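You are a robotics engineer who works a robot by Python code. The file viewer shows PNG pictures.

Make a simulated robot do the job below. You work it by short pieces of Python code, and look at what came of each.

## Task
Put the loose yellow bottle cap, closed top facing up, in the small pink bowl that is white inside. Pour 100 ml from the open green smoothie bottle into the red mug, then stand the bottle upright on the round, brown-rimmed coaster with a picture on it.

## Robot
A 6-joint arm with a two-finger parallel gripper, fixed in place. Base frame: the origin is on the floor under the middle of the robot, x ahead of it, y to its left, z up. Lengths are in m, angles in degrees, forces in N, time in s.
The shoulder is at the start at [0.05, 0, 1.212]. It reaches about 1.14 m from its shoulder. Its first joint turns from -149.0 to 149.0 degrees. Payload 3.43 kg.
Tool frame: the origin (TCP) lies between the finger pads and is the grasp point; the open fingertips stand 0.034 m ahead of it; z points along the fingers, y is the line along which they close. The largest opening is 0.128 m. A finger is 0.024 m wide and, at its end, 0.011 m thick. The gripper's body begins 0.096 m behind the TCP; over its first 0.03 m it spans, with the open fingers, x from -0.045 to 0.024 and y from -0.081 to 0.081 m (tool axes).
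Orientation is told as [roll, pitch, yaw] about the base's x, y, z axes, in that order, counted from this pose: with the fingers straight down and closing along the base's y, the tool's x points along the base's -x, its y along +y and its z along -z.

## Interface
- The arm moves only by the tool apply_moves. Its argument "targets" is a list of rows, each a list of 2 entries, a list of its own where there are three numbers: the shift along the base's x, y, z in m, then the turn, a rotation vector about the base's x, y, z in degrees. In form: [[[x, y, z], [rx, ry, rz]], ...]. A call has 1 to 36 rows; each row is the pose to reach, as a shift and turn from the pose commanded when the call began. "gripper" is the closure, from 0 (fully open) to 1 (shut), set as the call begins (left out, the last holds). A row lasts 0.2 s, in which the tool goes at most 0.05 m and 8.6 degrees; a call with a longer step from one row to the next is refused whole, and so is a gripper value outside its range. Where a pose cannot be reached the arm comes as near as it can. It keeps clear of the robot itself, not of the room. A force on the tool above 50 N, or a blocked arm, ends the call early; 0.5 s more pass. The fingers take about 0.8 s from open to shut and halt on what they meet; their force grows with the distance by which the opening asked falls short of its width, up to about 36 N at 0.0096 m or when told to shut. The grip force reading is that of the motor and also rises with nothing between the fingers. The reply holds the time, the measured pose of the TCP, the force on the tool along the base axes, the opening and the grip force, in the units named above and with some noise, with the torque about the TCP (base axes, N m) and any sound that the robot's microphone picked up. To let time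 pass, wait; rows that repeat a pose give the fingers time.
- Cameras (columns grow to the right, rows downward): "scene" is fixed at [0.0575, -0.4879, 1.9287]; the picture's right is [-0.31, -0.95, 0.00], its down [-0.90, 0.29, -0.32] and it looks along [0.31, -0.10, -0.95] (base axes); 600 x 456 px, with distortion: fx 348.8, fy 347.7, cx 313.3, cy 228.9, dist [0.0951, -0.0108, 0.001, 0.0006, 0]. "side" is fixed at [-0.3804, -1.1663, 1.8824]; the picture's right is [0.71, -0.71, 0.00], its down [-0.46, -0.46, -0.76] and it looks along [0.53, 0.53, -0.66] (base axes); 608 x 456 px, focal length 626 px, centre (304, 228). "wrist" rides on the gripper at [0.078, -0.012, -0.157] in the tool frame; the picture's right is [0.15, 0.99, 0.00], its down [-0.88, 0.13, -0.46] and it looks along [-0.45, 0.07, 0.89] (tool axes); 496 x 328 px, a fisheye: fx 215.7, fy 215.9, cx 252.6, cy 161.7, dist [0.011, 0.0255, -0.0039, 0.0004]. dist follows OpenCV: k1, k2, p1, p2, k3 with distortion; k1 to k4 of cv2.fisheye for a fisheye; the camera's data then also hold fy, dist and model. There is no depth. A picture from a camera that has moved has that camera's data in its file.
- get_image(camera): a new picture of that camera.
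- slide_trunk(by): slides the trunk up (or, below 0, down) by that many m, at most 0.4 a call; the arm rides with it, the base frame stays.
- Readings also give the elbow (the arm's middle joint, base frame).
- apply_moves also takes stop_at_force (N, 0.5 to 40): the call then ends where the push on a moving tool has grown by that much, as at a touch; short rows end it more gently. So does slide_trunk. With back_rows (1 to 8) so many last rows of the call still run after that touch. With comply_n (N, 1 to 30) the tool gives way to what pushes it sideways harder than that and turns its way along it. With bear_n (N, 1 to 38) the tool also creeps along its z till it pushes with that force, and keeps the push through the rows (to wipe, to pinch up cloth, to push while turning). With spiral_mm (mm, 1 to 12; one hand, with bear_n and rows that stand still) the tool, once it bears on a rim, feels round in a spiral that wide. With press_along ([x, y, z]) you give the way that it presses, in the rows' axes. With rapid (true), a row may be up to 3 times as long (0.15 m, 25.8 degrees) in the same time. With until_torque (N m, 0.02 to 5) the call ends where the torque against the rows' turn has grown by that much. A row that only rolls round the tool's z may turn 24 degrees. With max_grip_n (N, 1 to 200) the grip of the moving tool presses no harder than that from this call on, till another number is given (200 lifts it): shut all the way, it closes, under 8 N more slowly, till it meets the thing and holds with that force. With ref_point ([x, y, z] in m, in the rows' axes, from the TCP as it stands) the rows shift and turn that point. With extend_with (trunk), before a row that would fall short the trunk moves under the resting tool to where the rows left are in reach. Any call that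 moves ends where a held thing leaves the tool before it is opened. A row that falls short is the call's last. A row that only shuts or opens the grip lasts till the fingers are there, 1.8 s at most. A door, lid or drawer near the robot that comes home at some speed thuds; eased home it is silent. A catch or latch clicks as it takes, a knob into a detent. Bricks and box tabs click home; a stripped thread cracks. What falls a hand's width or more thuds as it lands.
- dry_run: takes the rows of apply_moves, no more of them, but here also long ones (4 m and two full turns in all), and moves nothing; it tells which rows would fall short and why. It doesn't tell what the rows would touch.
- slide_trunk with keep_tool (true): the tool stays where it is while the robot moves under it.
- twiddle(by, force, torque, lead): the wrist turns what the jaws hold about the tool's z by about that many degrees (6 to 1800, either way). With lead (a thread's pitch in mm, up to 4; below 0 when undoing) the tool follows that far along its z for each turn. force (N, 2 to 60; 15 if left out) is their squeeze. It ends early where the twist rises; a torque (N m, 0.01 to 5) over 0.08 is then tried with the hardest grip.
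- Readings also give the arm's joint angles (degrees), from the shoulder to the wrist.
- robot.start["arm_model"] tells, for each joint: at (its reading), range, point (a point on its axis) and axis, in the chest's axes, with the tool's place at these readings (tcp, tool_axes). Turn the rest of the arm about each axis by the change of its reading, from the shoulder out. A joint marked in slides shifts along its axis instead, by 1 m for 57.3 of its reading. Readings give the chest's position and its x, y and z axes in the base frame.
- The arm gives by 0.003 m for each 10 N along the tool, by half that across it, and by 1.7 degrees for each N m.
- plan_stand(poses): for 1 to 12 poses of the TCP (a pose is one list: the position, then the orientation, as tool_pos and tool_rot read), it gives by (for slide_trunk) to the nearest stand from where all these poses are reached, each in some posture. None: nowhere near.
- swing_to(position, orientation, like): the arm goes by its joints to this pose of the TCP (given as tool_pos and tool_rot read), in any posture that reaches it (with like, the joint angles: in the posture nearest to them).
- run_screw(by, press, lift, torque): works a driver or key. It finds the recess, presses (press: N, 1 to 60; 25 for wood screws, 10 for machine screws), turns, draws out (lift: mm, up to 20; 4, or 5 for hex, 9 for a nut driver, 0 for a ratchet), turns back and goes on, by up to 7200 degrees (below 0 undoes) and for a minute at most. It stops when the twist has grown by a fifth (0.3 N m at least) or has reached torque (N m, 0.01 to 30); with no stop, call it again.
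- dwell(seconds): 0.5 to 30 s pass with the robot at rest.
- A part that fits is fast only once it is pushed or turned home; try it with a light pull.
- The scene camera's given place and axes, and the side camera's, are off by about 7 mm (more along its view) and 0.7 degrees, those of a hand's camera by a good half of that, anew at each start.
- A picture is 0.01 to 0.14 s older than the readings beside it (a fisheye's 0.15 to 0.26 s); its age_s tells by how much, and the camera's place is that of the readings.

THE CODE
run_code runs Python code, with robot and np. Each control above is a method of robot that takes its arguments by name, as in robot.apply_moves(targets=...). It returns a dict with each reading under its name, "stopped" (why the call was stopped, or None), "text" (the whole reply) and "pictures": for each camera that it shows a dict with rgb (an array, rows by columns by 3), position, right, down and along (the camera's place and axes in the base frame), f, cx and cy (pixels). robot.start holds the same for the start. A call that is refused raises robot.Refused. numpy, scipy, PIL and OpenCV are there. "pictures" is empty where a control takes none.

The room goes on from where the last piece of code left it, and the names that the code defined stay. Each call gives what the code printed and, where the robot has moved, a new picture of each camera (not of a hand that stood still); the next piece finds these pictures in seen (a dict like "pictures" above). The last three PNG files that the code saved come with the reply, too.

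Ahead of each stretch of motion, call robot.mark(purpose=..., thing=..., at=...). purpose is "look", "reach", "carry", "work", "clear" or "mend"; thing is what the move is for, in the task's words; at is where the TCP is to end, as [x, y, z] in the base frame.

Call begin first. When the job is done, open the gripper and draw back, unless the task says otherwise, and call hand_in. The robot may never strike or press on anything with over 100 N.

Request:
begin()

```text
The code runs in /workdir/runs/start0.
time: 0.0
tool_pos: [0.6649, -0.4846, 1.2583]
tool_rot: [0.0, 0.0, 0.0]
ft_force: [-0.3, -0.4, 0.0]
wrist_torque: [0.02, -0.01, 0.03]
finger_gap: 0.128
grip_force: 0.0
joint angles: [38.3, 110.5, 0.0, 18.1, 0.0, -110.5, -38.2]
elbow: [0.5947, -0.427, 1.4679]
trunk travel left (down, up): [-0.687, 0.023]
chest position: [0.0001, 0.0001, 1.2129]
chest axes: [[1.0, -0.0002, 0.0001], [0.0002, 1.0, 0.0], [-0.0001, 0.0, 1.0]]
at 0 s; pictures: scene, wrist, side
```

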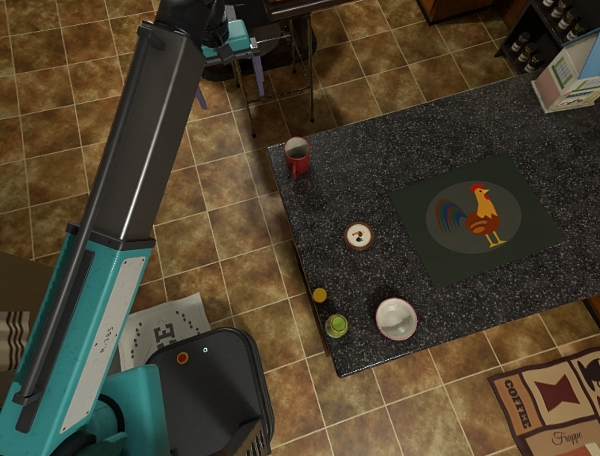

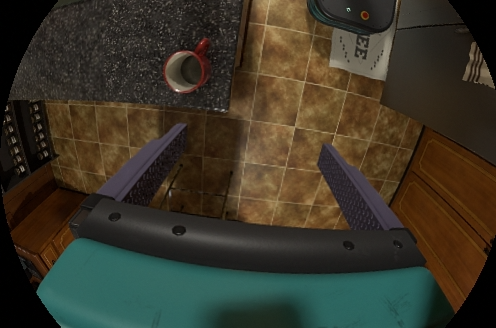

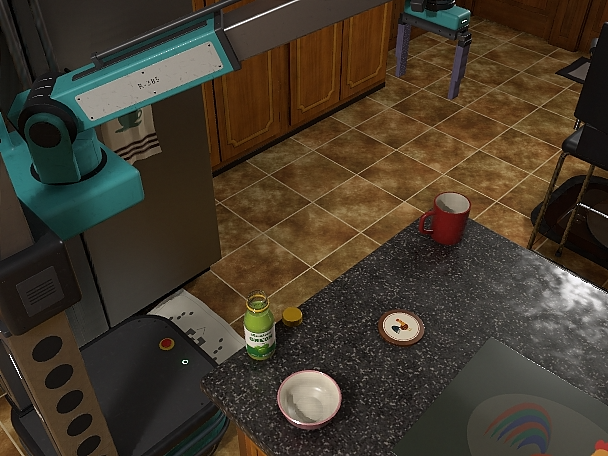

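```python
import numpy as np, cv2
from PIL import Image
S=robot.start
for k,v in S.items():
    if k!='pictures': print(k,v)
for n,p in S['pictures'].items():
    print(n,{k:(v if k!='rgb' else v.shape) for k,v in p.items()})
def crop(p,x0,y0,x1,y1,s,name):
    im=Image.fromarray(p['rgb'][y0:y1,x0:x1]).resize(((x1-x0)*s,(y1-y0)*s),Image.BICUBIC); im.save(name)
P=S['pictures']
crop(P['side'],225,275,355,440,6,'a.png')
crop(P['scene'],290,265,430,360,7,'b.png')
crop(P['side'],365,175,490,355,6,'c.png')
```

```text
stopped None
text time: 0.0
tool_pos: [0.6649, -0.4846, 1.2583]
tool_rot: [0.0, 0.0, 0.0]
ft_force: [-0.3, -0.4, 0.0]
wrist_torque: [0.02, -0.01, 0.03]
finger_gap: 0.128
grip_force: 0.0
joint angles: [38.3, 110.5, 0.0, 18.1, 0.0, -110.5, -38.2]
elbow: [0.5947, -0.427, 1.4679]
trunk travel left (down, up): [-0.687, 0.023]
chest position: [0.0001, 0.0001, 1.2129]
chest axes: [[1.0, -0.0002, 0.0001], [0.0002, 1.0, 0.0], [-0.0001, 0.0, 1.0]]
time 0.0
tool_pos [0.6649, -0.4846, 1.2583]
tool_rot [0.0, 0.0, 0.0]
ft_force [-0.3, -0.4, 0.0]
wrist_torque [0.02, -0.01, 0.03]
finger_gap 0.128
grip_force 0.0
joint angles [38.3, 110.5, 0.0, 18.1, 0.0, -110.5, -38.2]
elbow [0.5947, -0.427, 1.4679]
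trunk travel left (down, up) [-0.687, 0.023]
chest position [0.0001, 0.0001, 1.2129]
chest axes [[1.0, -0.0002, 0.0001], [0.0002, 1.0, 0.0], [-0.0001, 0.0, 1.0]]
arm_model {'at': [38.26, 110.47, 0.0, 18.05, 0.0, -110.47, -38.25], 'range': [[-147.0, 147.0], [38.0, 138.0], [0.0, 0.0], [0.0, 22.0], [-164.0, 164.0], [-115.0, 115.0], [-172.0, 172.0]], 'point': [[0.0501, 0.0, -0.1299], [0.0501, 0.0, 0.0001], [0.3444, -0.232, 0.14], [0.5909, -0.4264, 0.2572], [0.5909, -0.4264, 0.2572], [0.6645, -0.4844, 0.2921], [0.6645, -0.4845, 0.2271]], 'axis': [[-0.0001, 0.0, -1.0], [-0.6192, -0.7852, 0.0001], [0.0, 0.0, 0.0], [0.7357, -0.5801, 0.3496], [0.7357, -0.5801, 0.3496], [-0.6192, -0.7852, 0.0001], [-0.0001, 0.0, -1.0]], 'slides': [False, False, False, True, False, False, False], 'tcp': [0.6644, -0.4845, 0.0461], 'tool_axes': [[-1.0, 0.0002, 0.0001], [0.0002, 1.0, 0.0], [-0.0001, 0.0, -1.0]]}
scene {'position': array([ 0.0575, -0.4879,  1.9287]), 'right': array([-0.3111, -0.9504,  0.    ]), 'down': array([-0.8996,  0.2945, -0.3224]), 'along': array([ 0.3064, -0.1003, -0.9466]), 'f': 348.8, 'cx': 313.3, 'cy': 228.9, 'fy': 347.7, 'dist': array([ 0.0951, -0.0108,  0.001 ,  0.0006,  0.    ]), 'model': 'radial', 'age_s': 0.041, 'rgb': (456, 600, 3)}
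wrist {'position': array([ 0.5847, -0.4981,  1.4161]), 'right': array([-0.1466,  0.9892, -0.0012]), 'down': array([0.8808, 0.1311, 0.4552]), 'along': array([ 0.4504,  0.0657, -0.8904]), 'f': 215.7, 'cx': 252.6, 'cy': 161.7, 'fy': 215.9, 'dist': array([ 0.011 ,  0.0255, -0.0039,  0.0004]), 'model': 'fisheye', 'age_s': 0.164, 'rgb': (328, 496, 3)}
side {'position': array([-0.3804, -1.1663,  1.8824]), 'right': array([ 0.7073, -0.7069,  0.    ]), 'down': array([-0.4632, -0.4635, -0.7554]), 'along': array([ 0.534 ,  0.5343, -0.6553]), 'f': 626.4, 'cx': 304.0, 'cy': 228.0, 'age_s': 0.04, 'rgb': (456, 608, 3)}
at 0 s; pictures: a.png, b.png, c.png
```

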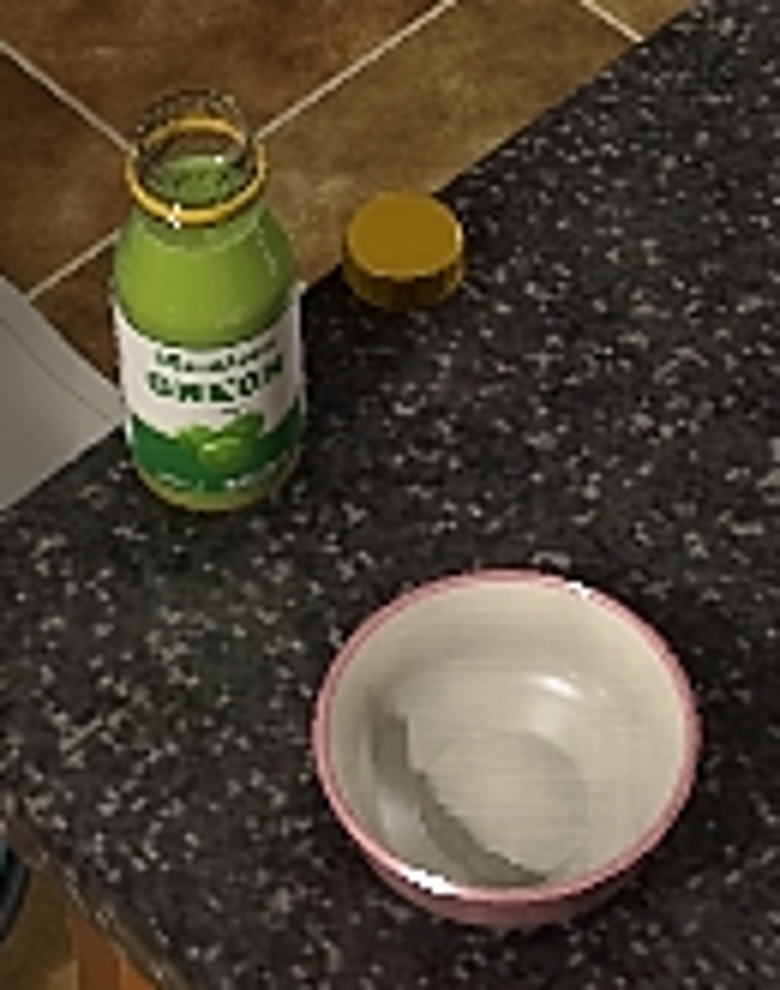

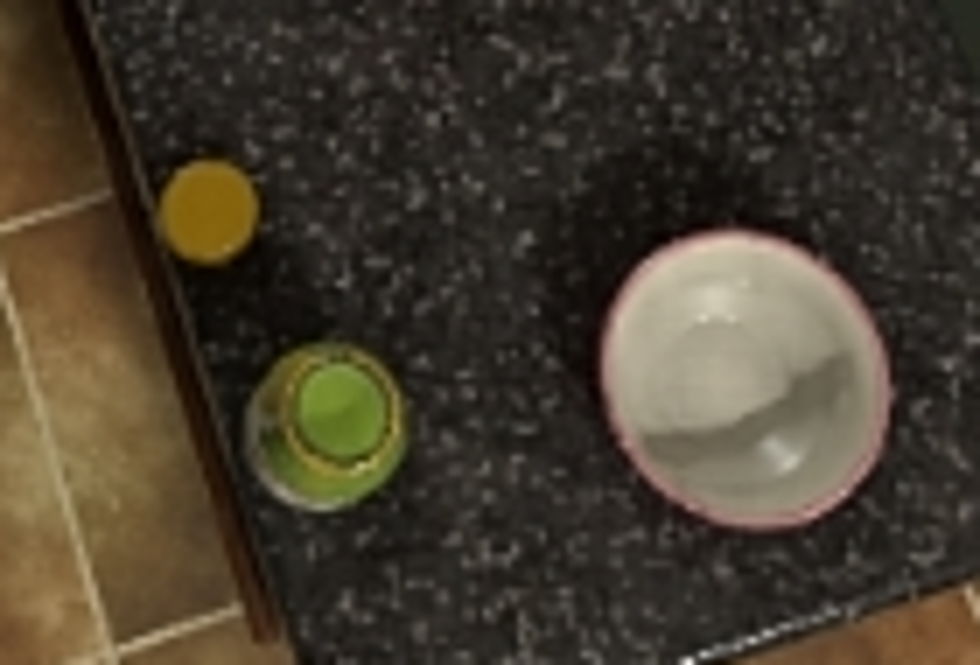

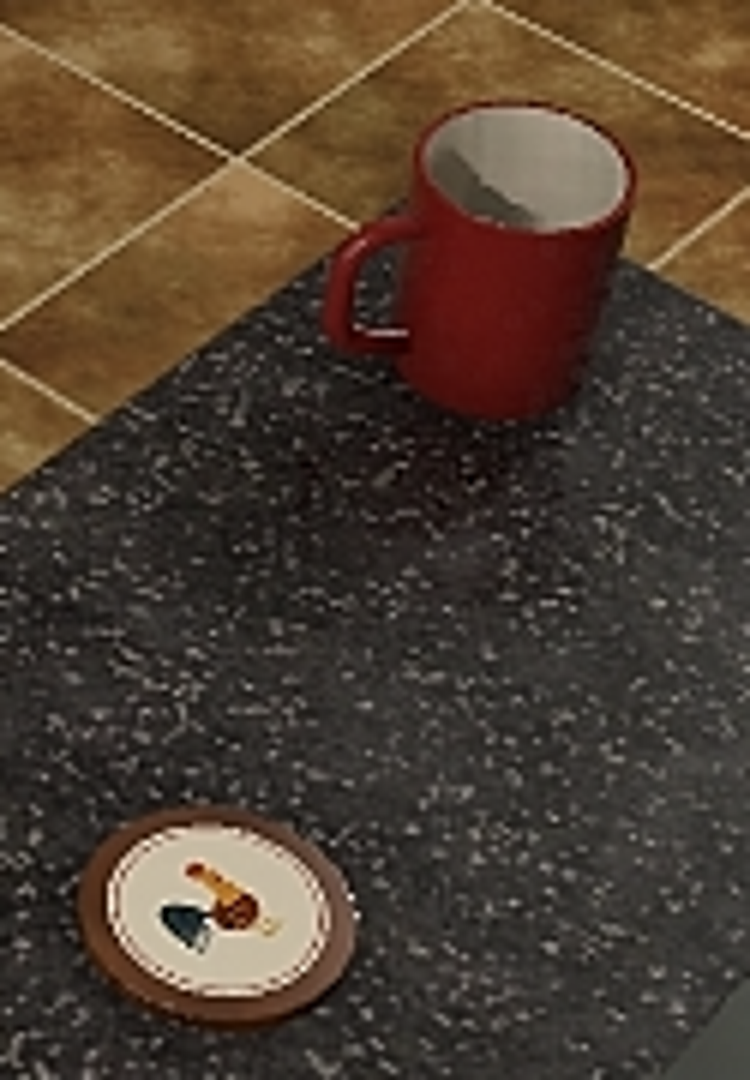

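```python
from scipy.spatial.transform import Rotation as Rot
from scipy.optimize import least_squares
def KD(p):
    K=np.array([[p['f'],0,p['cx']],[0,p.get('fy',p['f']),p['cy']],[0,0,1.]])
    return K,np.array(p.get('dist',np.zeros(5)),float)
def RC(p):
    R=np.array([p['right'],p['down'],p['along']],float)
    u,s,vt=np.linalg.svd(R); return u@vt
def ray(p,u,v):
    K,D=KD(p); pt=np.array([[[u,v]]],float)
    if p.get('model')=='fisheye': n=cv2.fisheye.undistortPoints(pt,K,D)[0,0]
    else: n=cv2.undistortPoints(pt,K,D)[0,0]
    d=RC(p).T@np.array([n[0],n[1],1]); return np.array(p['position'],float),d/np.linalg.norm(d)
def proj(p,X):
    X=np.atleast_2d(np.array(X,float)); K,D=KD(p)
    Xc=(X-p['position'])@RC(p).T
    if p.get('model')=='fisheye':
        r=np.hypot(Xc[:,0],Xc[:,1]); th=np.arctan2(r,Xc[:,2])
        td=th*(1+D[0]*th**2+D[1]*th**4+D[2]*th**6+D[3]*th**8)
        s=td/np.maximum(r,1e-9)
        return np.c_[K[0,0]*Xc[:,0]*s+K[0,2],K[1,1]*Xc[:,1]*s+K[1,2]]
    return cv2.projectPoints(Xc,np.zeros(3),np.zeros(3),K,D)[0][:,0]
def tri(obs):
    A=np.zeros((3,3));b=np.zeros(3);rs=[]
    for p,u,v in obs:
        o,d=ray(p,u,v);M=np.eye(3)-np.outer(d,d);A+=M;b+=M@o;rs.append((o,d))
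    X=np.linalg.solve(A,b)
    return X,[float(np.linalg.norm(np.cross(X-o,d))) for o,d in rs]
def onz(p,u,v,z):
    o,d=ray(p,u,v);return o+d*(z-o[2])/d[2]
def cp(x0,y0,s,x,y): return (x0+(x+.5)/s-.5,y0+(y+.5)/s-.5)
np.set_printoptions(precision=4,suppress=True)
def avg(cam,n=8):
    ps=[robot.get_image(camera=cam)['pictures'][cam] for i in range(n)]
    q=dict(ps[-1]); q['rgb']=np.mean([a['rgb'].astype(float) for a in ps],0).round().astype(np.uint8)
    for k in ['position','right','down','along']: q[k]=np.mean([a[k] for a in ps],0)
    return q
P0={c:avg(c) for c in ['scene','side','wrist']}
sc,sd,wr=P0['scene'],P0['side'],P0['wrist']
print('cap top',tri([(sc,*cp(290,265,7,209,211)),(sd,*cp(225,275,6,404,236))]))
print('bottle ring',tri([(sc,*cp(290,265,7,341,416)),(sd,*cp(225,275,6,196,171))]))
print('bowl rim',tri([(sc,*cp(290,265,7,746,379)),(sd,*cp(225,275,6,507,736))]))
print('coaster',tri([(sc,359,236.3),(sd,*cp(365,175,6,218,910))]))
crop(sc,270,125,390,260,7,'a.png'); crop(wr,140,20,260,120,8,'b.png');crop(sd,235,280,315,370,11,'c.png')
```

```text
cap top (array([ 0.1926, -0.5519,  0.9232]), [0.004800772715905758, 0.004800772715905798])
bottle ring (array([ 0.0955, -0.5656,  1.0423]), [0.004132818522259517, 0.004132818522259371])
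bowl rim (array([ 0.0651, -0.7266,  0.9504]), [0.0046794571591111545, 0.004679457159111114])
coaster (array([ 0.3252, -0.7239,  0.9165]), [0.006832542671265106, 0.006832542671265408])
at 0 s; pictures: a.png, b.png, c.png
```

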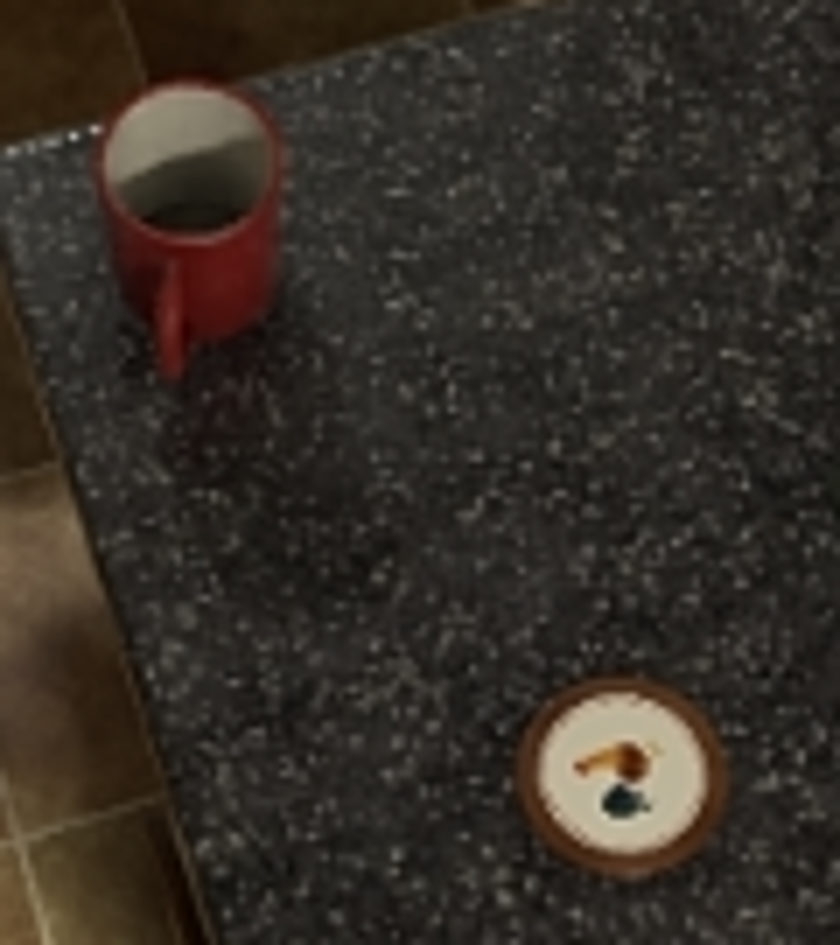

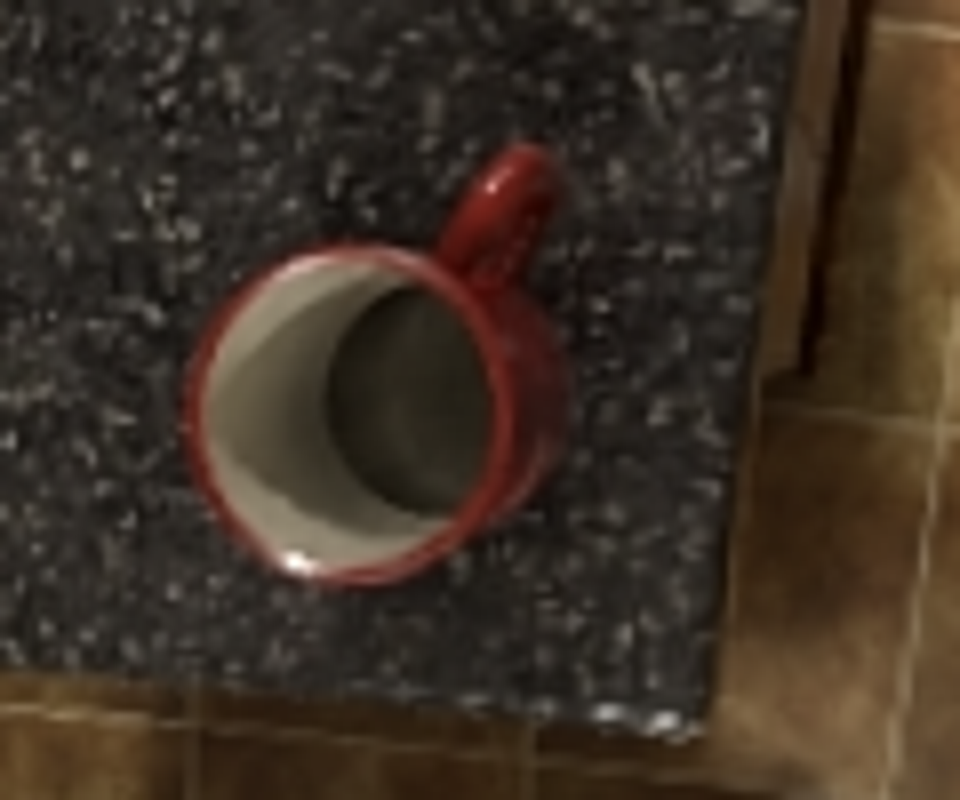

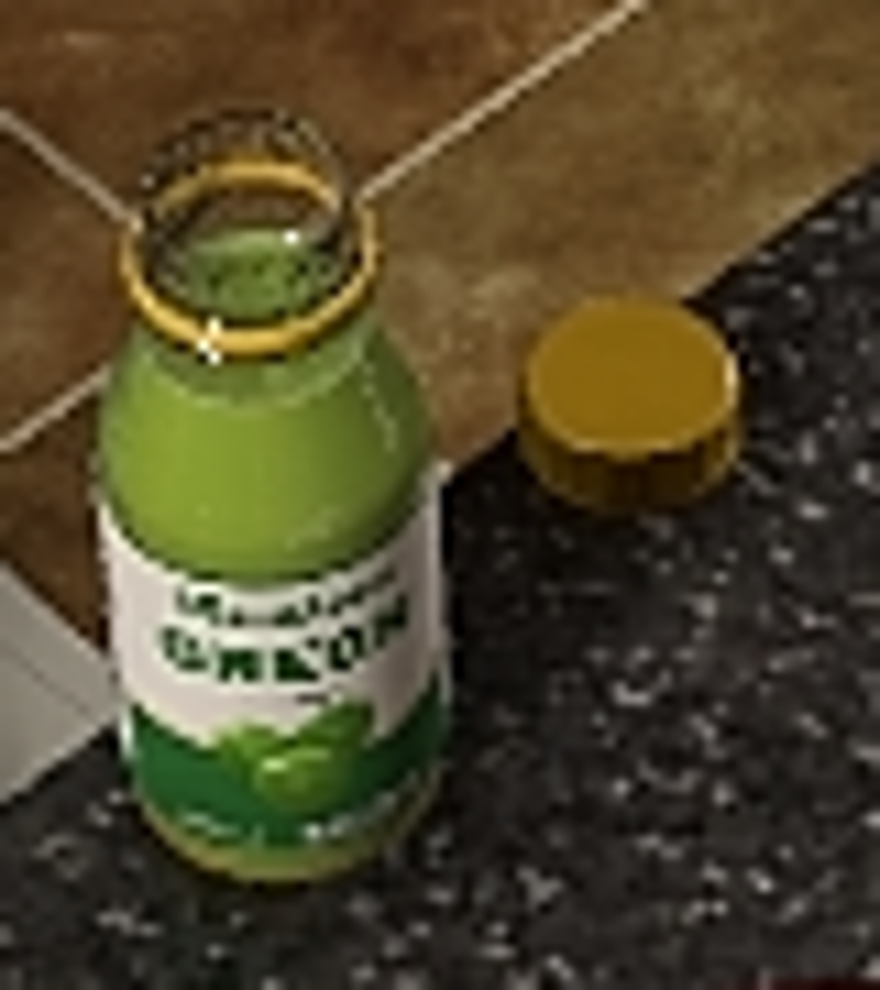

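```python
r=robot.get_image(camera='wrist'); print({k:v for k,v in r.items() if k!='pictures'})
print([m for m in dir(robot) if not m.startswith('_')])
print('mug',tri([(sc,*cp(270,125,7,190,160)),(sd,*cp(365,175,6,525,170)),(wr,*cp(140,20,8,348,416))]))
print('mug',tri([(sc,*cp(270,125,7,190,160)),(wr,*cp(140,20,8,348,416))]))
print('mug',tri([(sd,*cp(365,175,6,525,170)),(wr,*cp(140,20,8,348,416))]))
crop(sd,380,0,490,110,8,'a.png'); crop(sc,170,0,290,120,8,'b.png'); crop(wr,0,0,496,328,3,'c.png')
```

```text
{'stopped': None, 'text': 'taken', 'taken': ''}
['Refused', 'start']
mug (array([ 0.6222, -0.6242,  1.0076]), [0.005800025475944394, 0.004633350098543662, 0.0020704511195992516])
mug (array([ 0.6201, -0.6223,  1.0083]), [0.0036593221946507955, 0.0036593221946509204])
mug (array([ 0.6224, -0.6269,  1.0101]), [0.0018519374395835626, 0.0018519374395836493])
at 0 s; pictures: a.png, b.png, c.png
```

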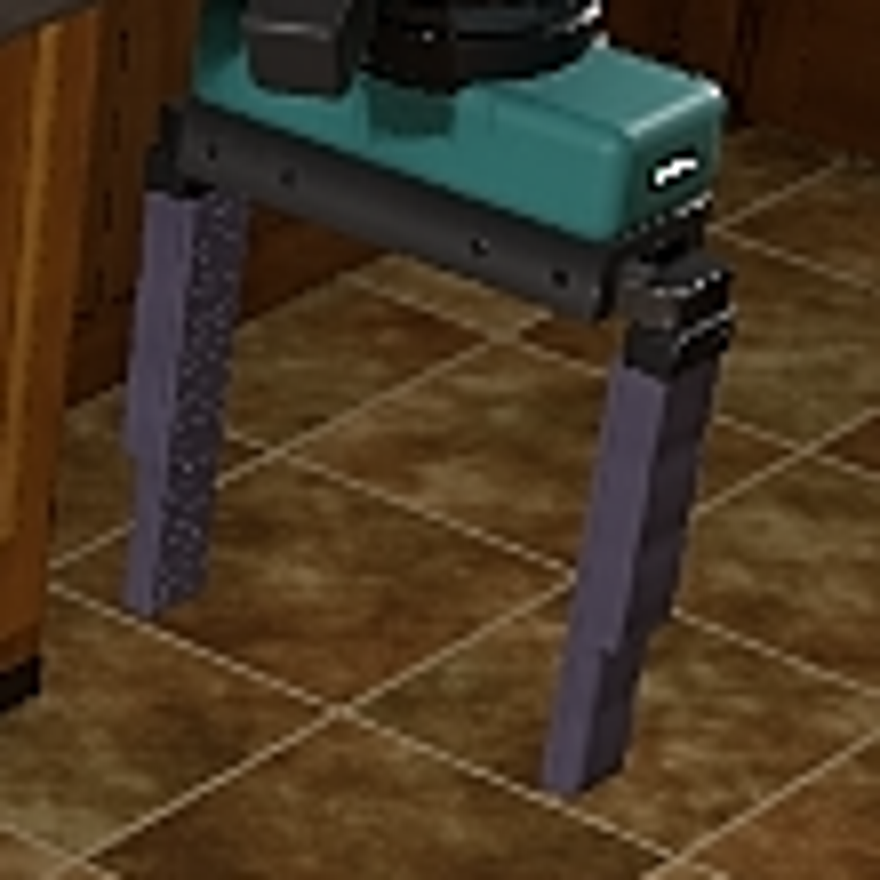

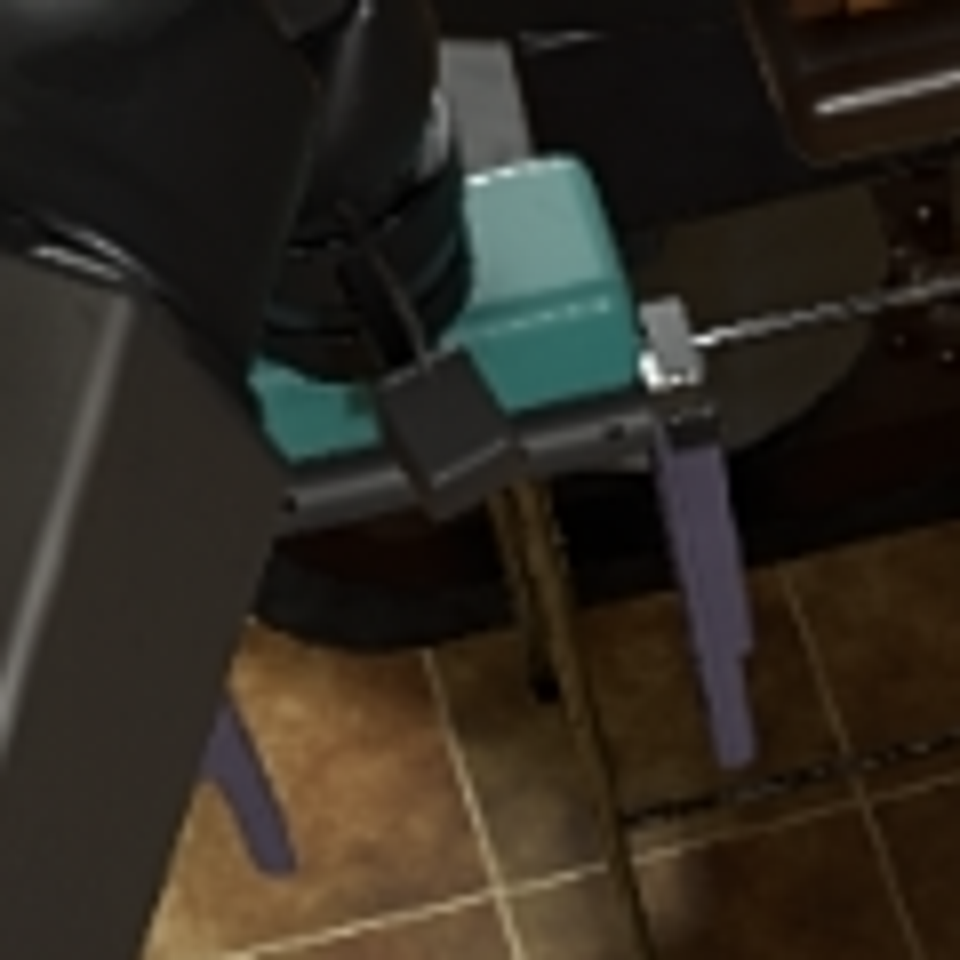

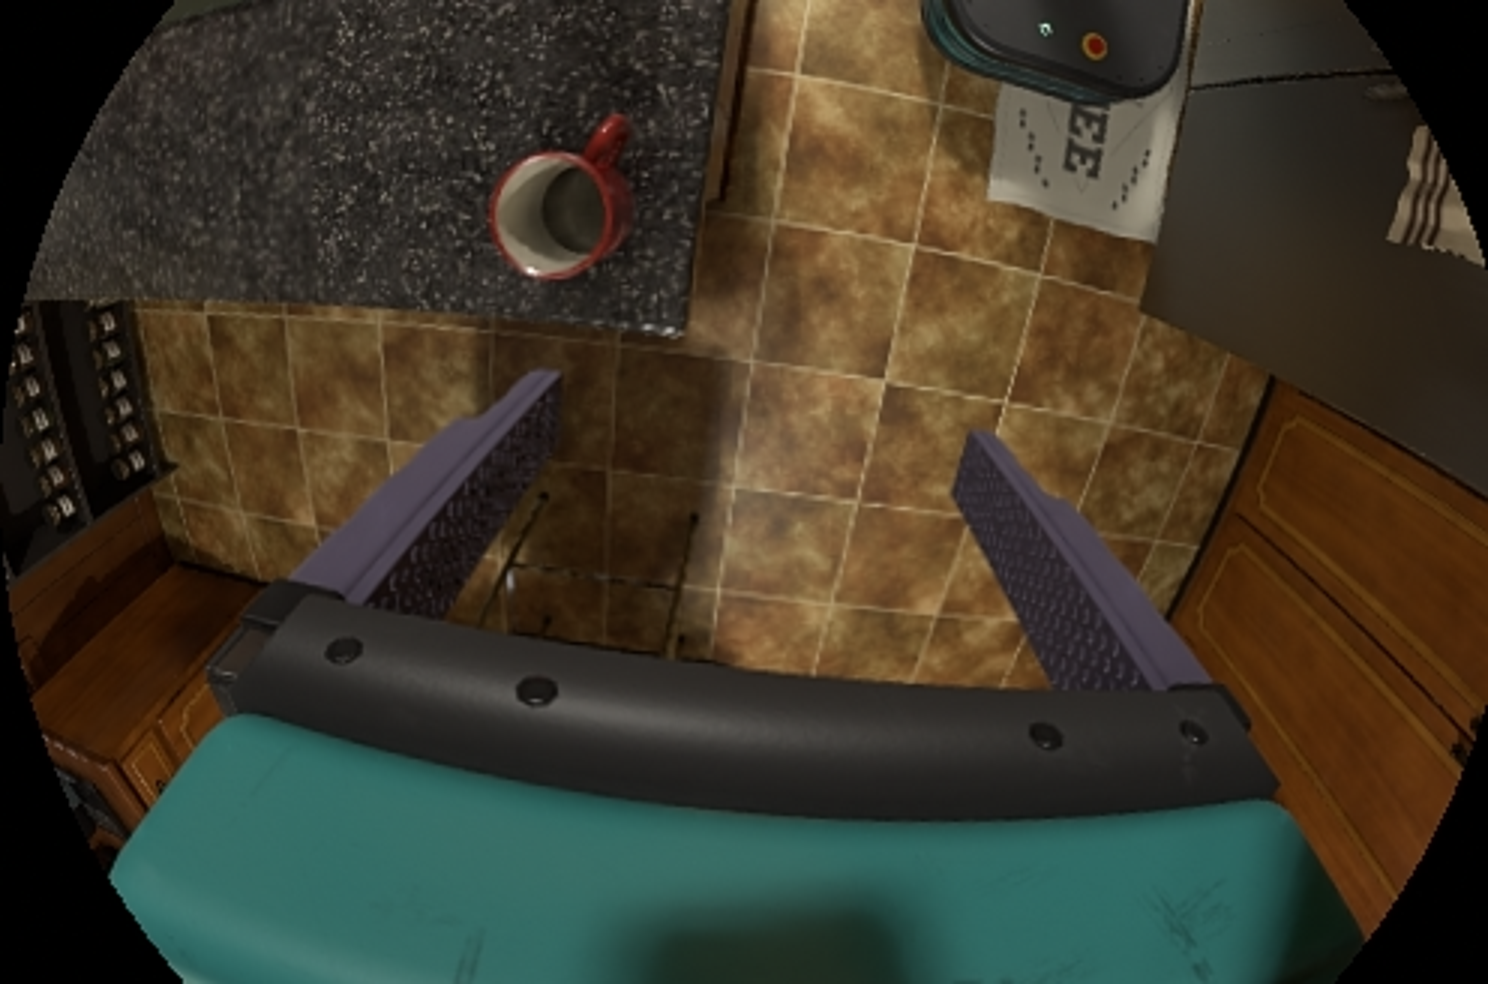

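```python
from scipy.interpolate import BSpline
from scipy.spatial.transform import Slerp
R0=Rot.from_matrix(np.diag([-1.,1,-1]))
cmd={'p':np.array(S['tool_pos']),'R':Rot.identity()}   # R: turn from the fingers-down pose
LOG=[]
def rows_of(poses): return [[(np.array(p)-cmd['p']).tolist(),(R*cmd['R'].inv()).as_rotvec(degrees=True).tolist()] for p,R in poses]
def brief(r): print({k:r.get(k) for k in ['stopped','time','tool_pos','tool_rot','ft_force','wrist_torque','finger_gap','grip_force','joint angles']})
def go(poses,quiet=False,**kw):
    r=robot.apply_moves(targets=rows_of(poses),**kw); LOG.append({k:v for k,v in r.items() if k!='pictures'})
    if r['stopped']:
        cmd['p']=np.array(r['tool_pos']);cmd['R']=Rot.from_euler('xyz',r['tool_rot'],degrees=True)
    else: cmd['p']=np.array(poses[-1][0],float);cmd['R']=poses[-1][1]
    if not quiet: print(r['text'])
    return r
def ease(n,a=0.3):
    t=np.linspace(0,1,401); v=np.minimum(1,np.minimum(t,1-t)/a+0.08); s=np.r_[0,np.cumsum((v[1:]+v[:-1])/2)]; s/=s[-1]
    return np.interp(np.arange(1,n+1)/n,t,s)
def curve(ctrl):
    ctrl=np.array(ctrl,float);k=min(len(ctrl)-1,2);n=len(ctrl)
    kn=np.r_[[0]*k,np.linspace(0,1,n-k+1),[1]*k]; pts=BSpline(kn,ctrl,k)(np.linspace(0,1,400))
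    s=np.r_[0,np.cumsum(np.linalg.norm(np.diff(pts,axis=0),axis=1))]; L=s[-1]
    return (lambda u: np.array([np.interp(u*L,s,pts[:,i]) for i in range(pts.shape[1])])),L
def path(ctrl,R=None,n=None,v=0.2,rr=(0,1)):
    f,L=curve([cmd['p']]+list(ctrl)); R=cmd['R'] if R is None else R
    sl=Slerp([0,1],Rot.concatenate([cmd['R'],R])); ang=np.degrees((R*cmd['R'].inv()).magnitude())
    if n is None: n=int(np.ceil(max(L/(v*0.2),ang/(rr[1]-rr[0])/8.0,1.4)*1.36))
    return [(f(u),sl(np.clip((u-rr[0])/(rr[1]-rr[0]),0,1))) for u in ease(n)]
ps=path([[0.22,-0.55,1.19],[0.193,-0.552,1.06]],v=0.23)
print(len(ps),robot.dry_run(targets=rows_of(ps))['text'])
robot.mark(purpose='reach',thing='yellow bottle cap',at=[0.193,-0.552,0.948])
r=go(ps,gripper=0.45)
```

```text
16 every row is in reach
time: 3.7
tool_pos: [0.1913, -0.5512, 1.0596]
tool_rot: [0.1, -0.2, 0.1]
ft_force: [0.0, -0.3, -0.6]
wrist_torque: [0.01, -0.01, 0.03]
finger_gap: 0.0703
grip_force: 0.1
joint angles: [75.6, 99.3, 0.0, 3.3, 0.2, -99.3, -75.6]
elbow: [0.1682, -0.4582, 1.2905]
joints allow a turn about the tool's z of: [240.0, -90.0]
trunk travel left (down, up): [-0.687, 0.023]
chest position: [0.0, 0.0001, 1.213]
chest axes: [[1.0, -0.0002, 0.0002], [0.0002, 1.0, 0.0], [-0.0002, 0.0, 1.0]]
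at 4 s; pictures: scene, wrist, side
```

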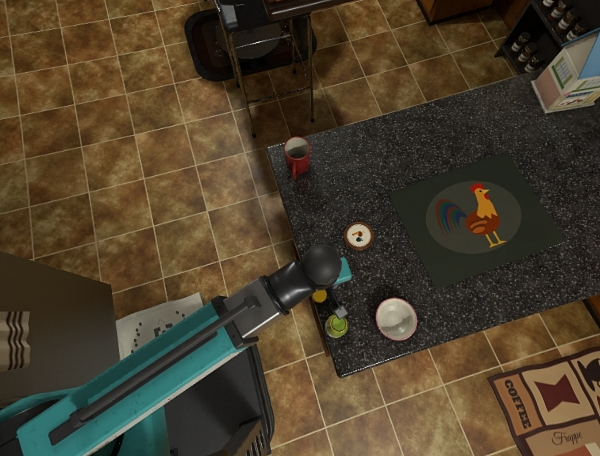

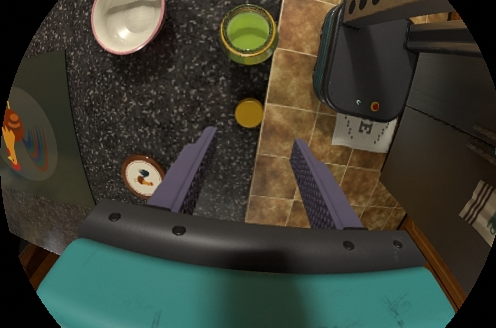

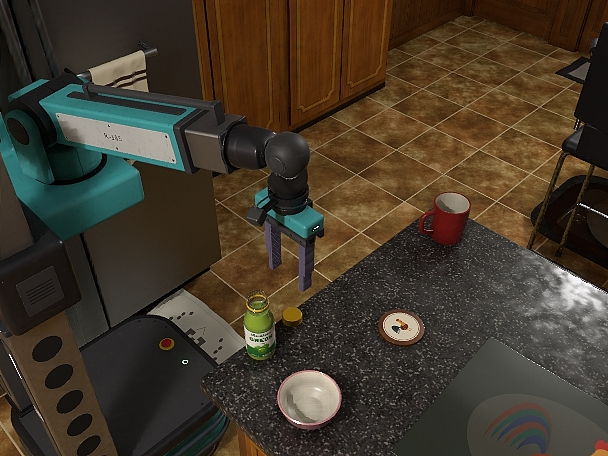

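```python
r1=r
P1={c:avg(c) for c in ['scene','side','wrist']}
w1=P1['wrist']
crop(w1,195,0,315,165,8,'a.png'); crop(w1,80,0,190,210,6,'b.png'); crop(P1['side'],240,235,330,335,11,'c.png')
print(w1['position'])
```

```text
[ 0.1124 -0.5632  1.2155]
at 4 s; pictures: a.png, b.png, c.png
```

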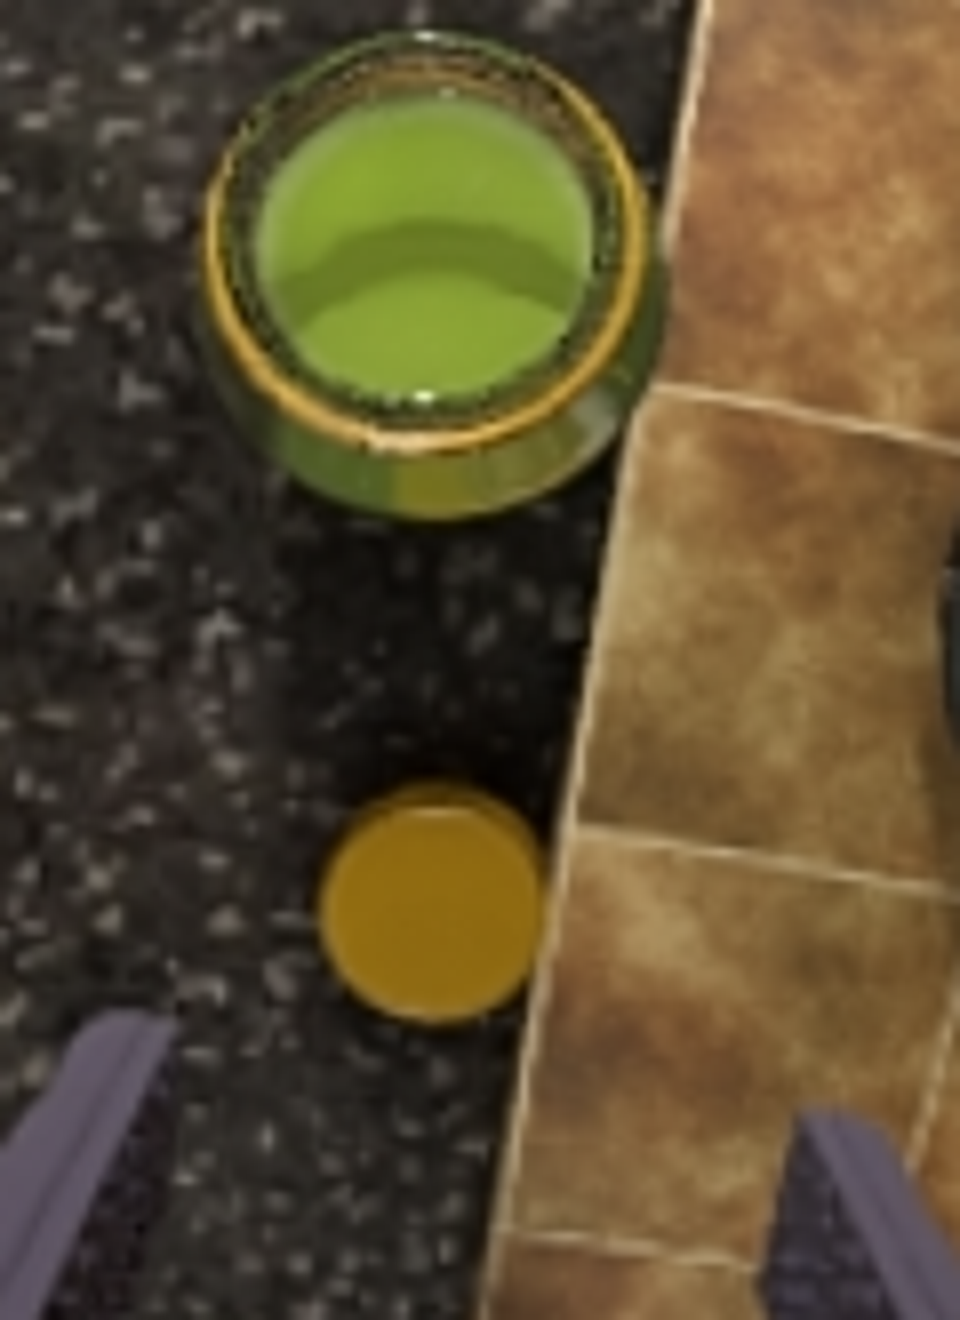

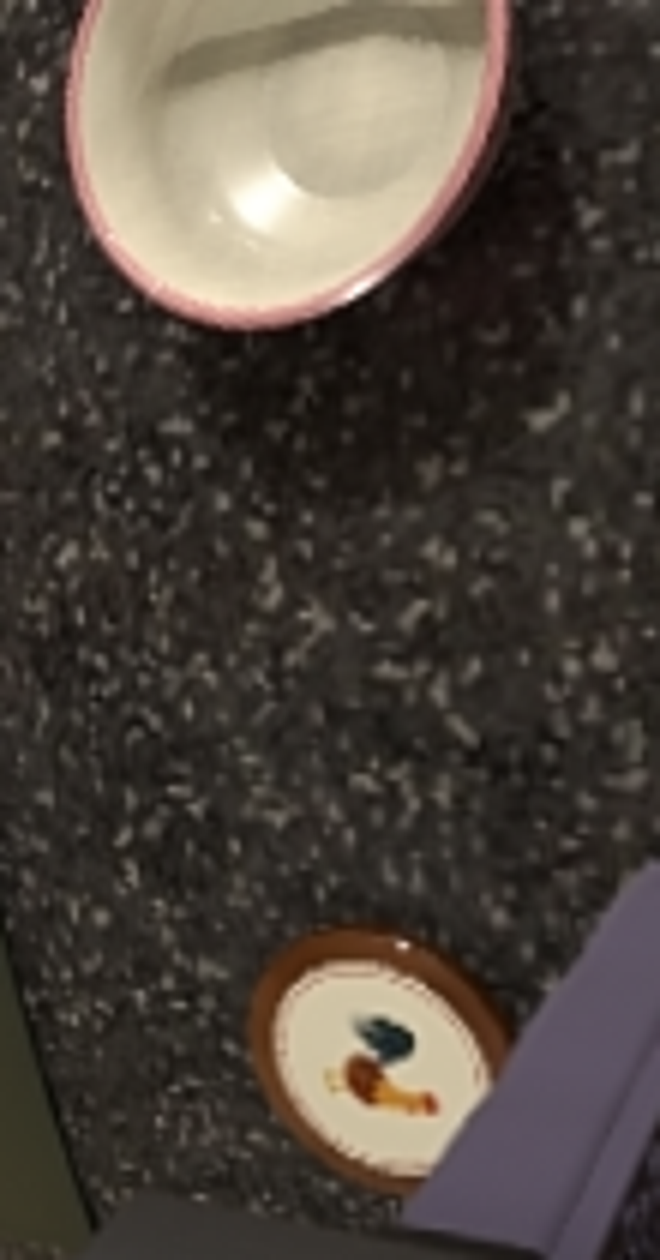

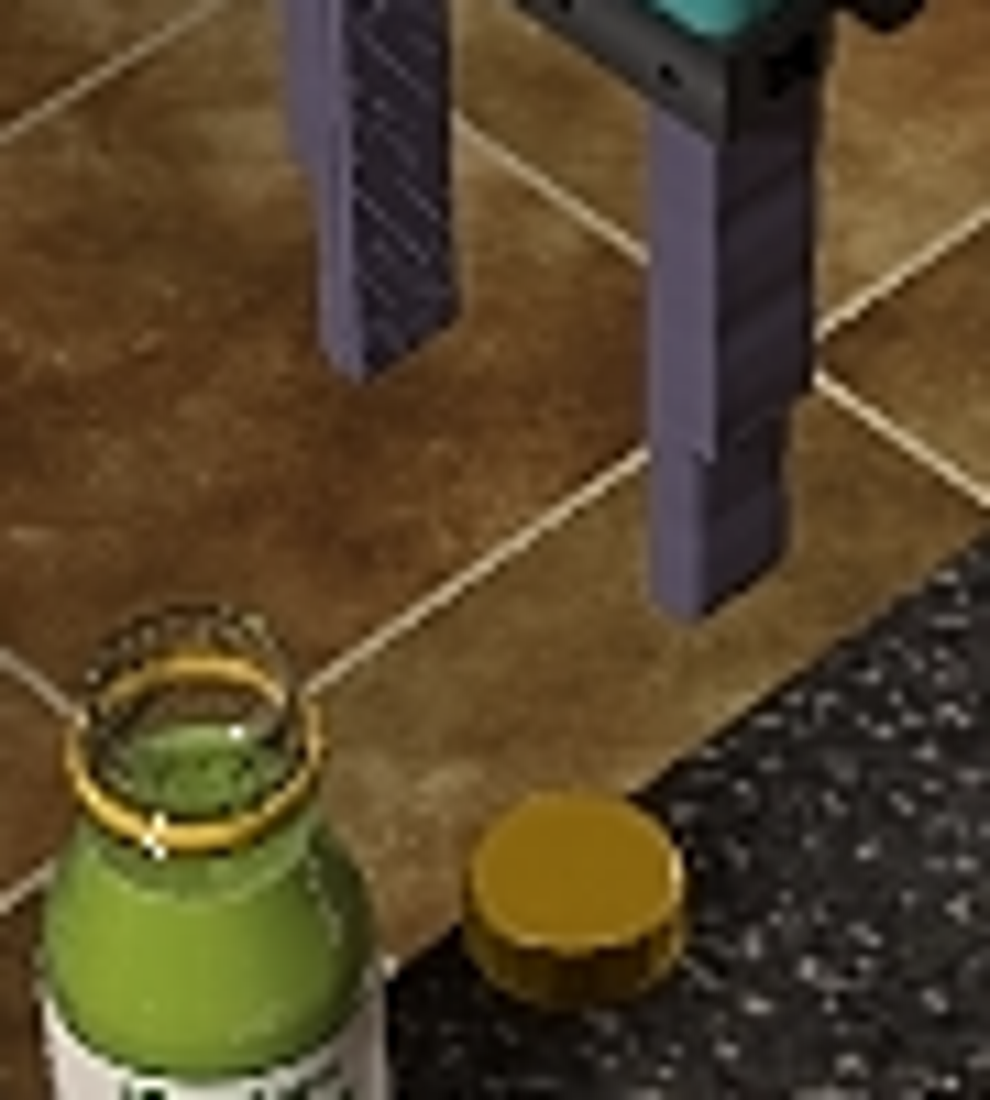

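```python
def toolpt(r,q):
    R=Rot.from_euler('xyz',r['tool_rot'],degrees=True)*R0
    return np.array(r['tool_pos'])+R.apply(q)
def adj(p,d):
    q=dict(p);R=RC(p); q['position']=np.array(p['position'])+R.T@d[:3]
    R2=Rot.from_rotvec(d[3:]).as_matrix()@R; q['right'],q['down'],q['along']=R2; return q
Sa={'tool_pos':[0.6645,-0.4845,1.2588],'tool_rot':[0,0,0]}
g0=0.064;g1=0.0352
known=[('side',sd,toolpt(Sa,[.012,-g0,.034]),cp(380,0,8,540,784)),('side',sd,toolpt(Sa,[.012,-g0-.011,.034]),cp(380,0,8,573,799)),
('side',sd,toolpt(Sa,[-.012,-g0-.011,.034]),cp(380,0,8,624,771)),('side',sd,toolpt(Sa,[.012,g0+.011,.034]),cp(380,0,8,120,608)),
('side',sd,toolpt(Sa,[.012,g0,.034]),cp(380,0,8,151,621)),('side',sd,toolpt(Sa,[-.012,g0,.034]),cp(380,0,8,205,595)),
('side',sd,toolpt(r1,[.012,g1,.034]),cp(240,235,11,360,388)),('side',sd,toolpt(r1,[-.012,g1,.034]),cp(240,235,11,460,324)),
('side',sd,toolpt(r1,[.012,g1+.011,.034]),cp(240,235,11,320,360)),('side',sd,toolpt(r1,[.012,-g1,.034]),cp(240,235,11,648,598)),
('side',sd,toolpt(r1,[.012,-g1-.011,.034]),cp(240,235,11,695,628)),('side',sd,toolpt(r1,[-.012,-g1-.011,.034]),cp(240,235,11,788,558)),
('scene',sc,toolpt(Sa,[.012,-g0-.0055,.034]),cp(170,0,8,738,768)),('scene',sc,toolpt(Sa,[.012,g0+.0055,.034]),cp(170,0,8,279,874)),
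('wrist',w1,toolpt(r1,[.012,-g1,.034]),cp(195,0,8,180,1018)),('wrist',w1,toolpt(r1,[.012,g1,.034]),cp(195,0,8,797,1106)),
('wrist',w1,toolpt(r1,[-.012,g1,.034]),cp(195,0,8,757,1280)),
('wrist',wr,toolpt(Sa,[.012,-g0,.034]),cp(0,0,3,562,372)),('wrist',wr,toolpt(Sa,[.012,g0,.034]),cp(0,0,3,968,431)),('wrist',wr,toolpt(Sa,[-.012,g0,.034]),cp(0,0,3,950,494))]
pts={'cap':[('scene',sc,cp(290,265,7,209,211)),('side',sd,cp(235,280,11,630,376)),('wrist',w1,cp(195,0,8,434,916))],
'ring':[('scene',sc,cp(290,265,7,341,416)),('side',sd,cp(235,280,11,250,256)),('wrist',w1,cp(195,0,8,425,252))],
'bowl':[('scene',sc,cp(290,265,7,746,379)),('side',sd,cp(225,275,6,507,731))],
'coaster':[('scene',sc,cp(270,125,7,622,774)),('side',sd,cp(365,175,6,218,909)),('wrist',w1,cp(80,0,6,388,1070))],
'head':[('scene',sc,cp(270,125,7,582,768)),('side',sd,cp(365,175,6,195,870)),('wrist',w1,cp(80,0,6,429,1103))],
'mug':[('scene',sc,cp(270,125,7,190,160)),('side',sd,cp(365,175,6,525,169)),('wrist',wr,cp(140,20,8,348,416))],
'estop':[('scene',sc,(182.2,357.8)),('side',sd,(166.3,343.6)),('wrist',wr,cp(0,0,3,1095,45)),('wrist',w1,(375,105.8))]}
def BA():
    names=list(pts); ci={'scene':0,'side':6,'wrist':12}
    x0=np.r_[np.zeros(18),np.concatenate([tri([(p,*uv) for c,p,uv in pts[n]])[0] for n in names])]
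    def res(x):
        o=[]
        for c,i in ci.items():
            k=0.6 if c=='wrist' else 1
            o+=list(x[i:i+6]/(k*np.array([.004,.004,.007,.007,.007,.007])))
        for c,p,X,uv in known: o+=list((proj(adj(p,x[ci[c]:ci[c]+6]),X)[0]-uv)/(0.8 if c=='wrist' else 0.5))
        for j,n in enumerate(names):
            for c,p,uv in pts[n]: o+=list((proj(adj(p,x[ci[c]:ci[c]+6]),x[18+3*j:21+3*j])[0]-uv)/(0.6 if c=='wrist' else 0.35))
        return np.array(o)
    s=least_squares(res,x0,x_scale=0.01); cov=np.linalg.inv(s.jac.T@s.jac); sg=np.sqrt(np.diag(cov))
    D={c:s.x[i:i+6] for c,i in ci.items()}; X={n:s.x[18+3*j:21+3*j] for j,n in enumerate(names)}
    print('rms',np.sqrt(np.mean(s.fun**2)),'max',np.abs(s.fun).max()); print(D)
    for j,n in enumerate(names): print(n,X[n],sg[18+3*j:21+3*j])
    return D,X,s
D,X,s=BA()
print(np.round(s.fun,1))
A=lambda c,p: adj(p,D[c])
```

```text
rms 0.5606204419912963 max 1.9154341034669642
{'scene': array([ 0.0005, -0.0014,  0.0009, -0.0029, -0.0043,  0.0048]), 'side': array([-0.0023,  0.0035,  0.0009,  0.0016,  0.0008,  0.0043]), 'wrist': array([-0.0006,  0.0005,  0.006 ,  0.0009, -0.001 , -0.0028])}
cap [ 0.191  -0.5566  0.9222] [0.0009 0.0007 0.0017]
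ring [ 0.0947 -0.5696  1.0397] [0.0006 0.0005 0.0012]
bowl [ 0.0643 -0.731   0.9514] [0.001  0.0009 0.0019]
coaster [ 0.3283 -0.7265  0.9125] [0.0011 0.0008 0.0016]
head [ 0.3351 -0.7114  0.9147] [0.0011 0.0008 0.0016]
mug [ 0.6243 -0.6247  1.0032] [0.0012 0.0008 0.0014]
estop [0.2076 0.0551 0.2659] [0.0024 0.004  0.0064]
[ 0.1 -0.3  0.1 -0.4 -0.6  0.7 -0.6  0.9  0.1  0.2  0.1  0.6 -0.3  0.2
  1.4  0.2 -0.2 -0.7 -1.   0.6 -0.5  0.6  0.1 -0.5  0.2 -0.3  0.2 -0.1
  0.3 -0.8  0.3  0.2  0.2 -0.5 -0.2 -0.4 -0.9 -0.  -1.2  0.7  0.1  0.2
 -0.4 -1.1  0.4  0.7 -0.2 -0.2 -1.4 -0.9 -1.9  0.7  1.8  0.9  0.4 -0.5
 -0.2  0.6  0.6  0.1  0.3  0.   0.7  0.1 -0.3  0.   1.2  0.   0.5 -0.6
  0.  -0.  -0.   0.  -0.6 -0.2 -0.4  0.6 -0.7  0.6  0.4 -0.1 -0.  -0.1
  0.4  0.   0.1  0.4  0.4 -0.2  0.4 -0.1 -0.   0.   0.1  0.   0.6 -0.
 -0.2 -0.2]
at 4 s; pictures: none, as the robot has not moved
```

```python
def circ(c,r,n=72):
    t=np.linspace(0,2*np.pi,n); return np.array(c)+np.c_[r*np.cos(t),r*np.sin(t),0*t]
def over(p,x0,y0,x1,y1,s,curves,name=None,gain=1):
    im=np.array(Image.fromarray(p['rgb'][y0:y1,x0:x1]).resize(((x1-x0)*s,(y1-y0)*s),Image.BICUBIC))
    if gain!=1: im=(255*(im/255.)**(1/gain)).astype(np.uint8)
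    for C in curves:
        uv=(proj(p,C)-[x0,y0]+.5)*s-.5
        for a in uv: cv2.circle(im,(int(round(a[0])),int(round(a[1]))),1,(0,255,255),-1)
    if name: Image.fromarray(im).save(name)
    return im
SD,SC,W1,W0=A('side',sd),A('scene',sc),A('wrist',w1),A('wrist',wr)
zt=0.9065
bx,by=X['ring'][:2]
cs=[circ(X['cap'],0.0195),circ([*X['cap'][:2],zt],0.020),circ(X['bowl'],0.056),circ([*X['bowl'][:2],zt+0.006],0.025),
 circ(X['ring'],0.0205),circ([bx,by,1.055],0.017),circ([bx,by,zt+.004],0.0275),circ([bx,by,zt+.08],0.028),circ([bx,by,1.022],0.018),
 circ(X['mug'],0.041),circ([*X['mug'][:2],zt+.003],0.039),circ(X['coaster'],0.046)]
over(SD,225,275,355,440,7,cs,'a.png'); over(W1,80,0,300,140,5,cs,'b.png'); over(SD,365,175,490,355,6,cs,'c.png')
for uv in [(267,147),(339,377)]: print(onz(SC,*uv,zt))
print(onz(W0,*cp(140,20,8,535,145),0.975))
```

```text
[ 0.7154 -0.5447  0.9065]
[-0.0273 -0.5388  0.9065]
[ 0.5553 -0.5928  0.975 ]
at 4 s; pictures: a.png, b.png, c.png
```

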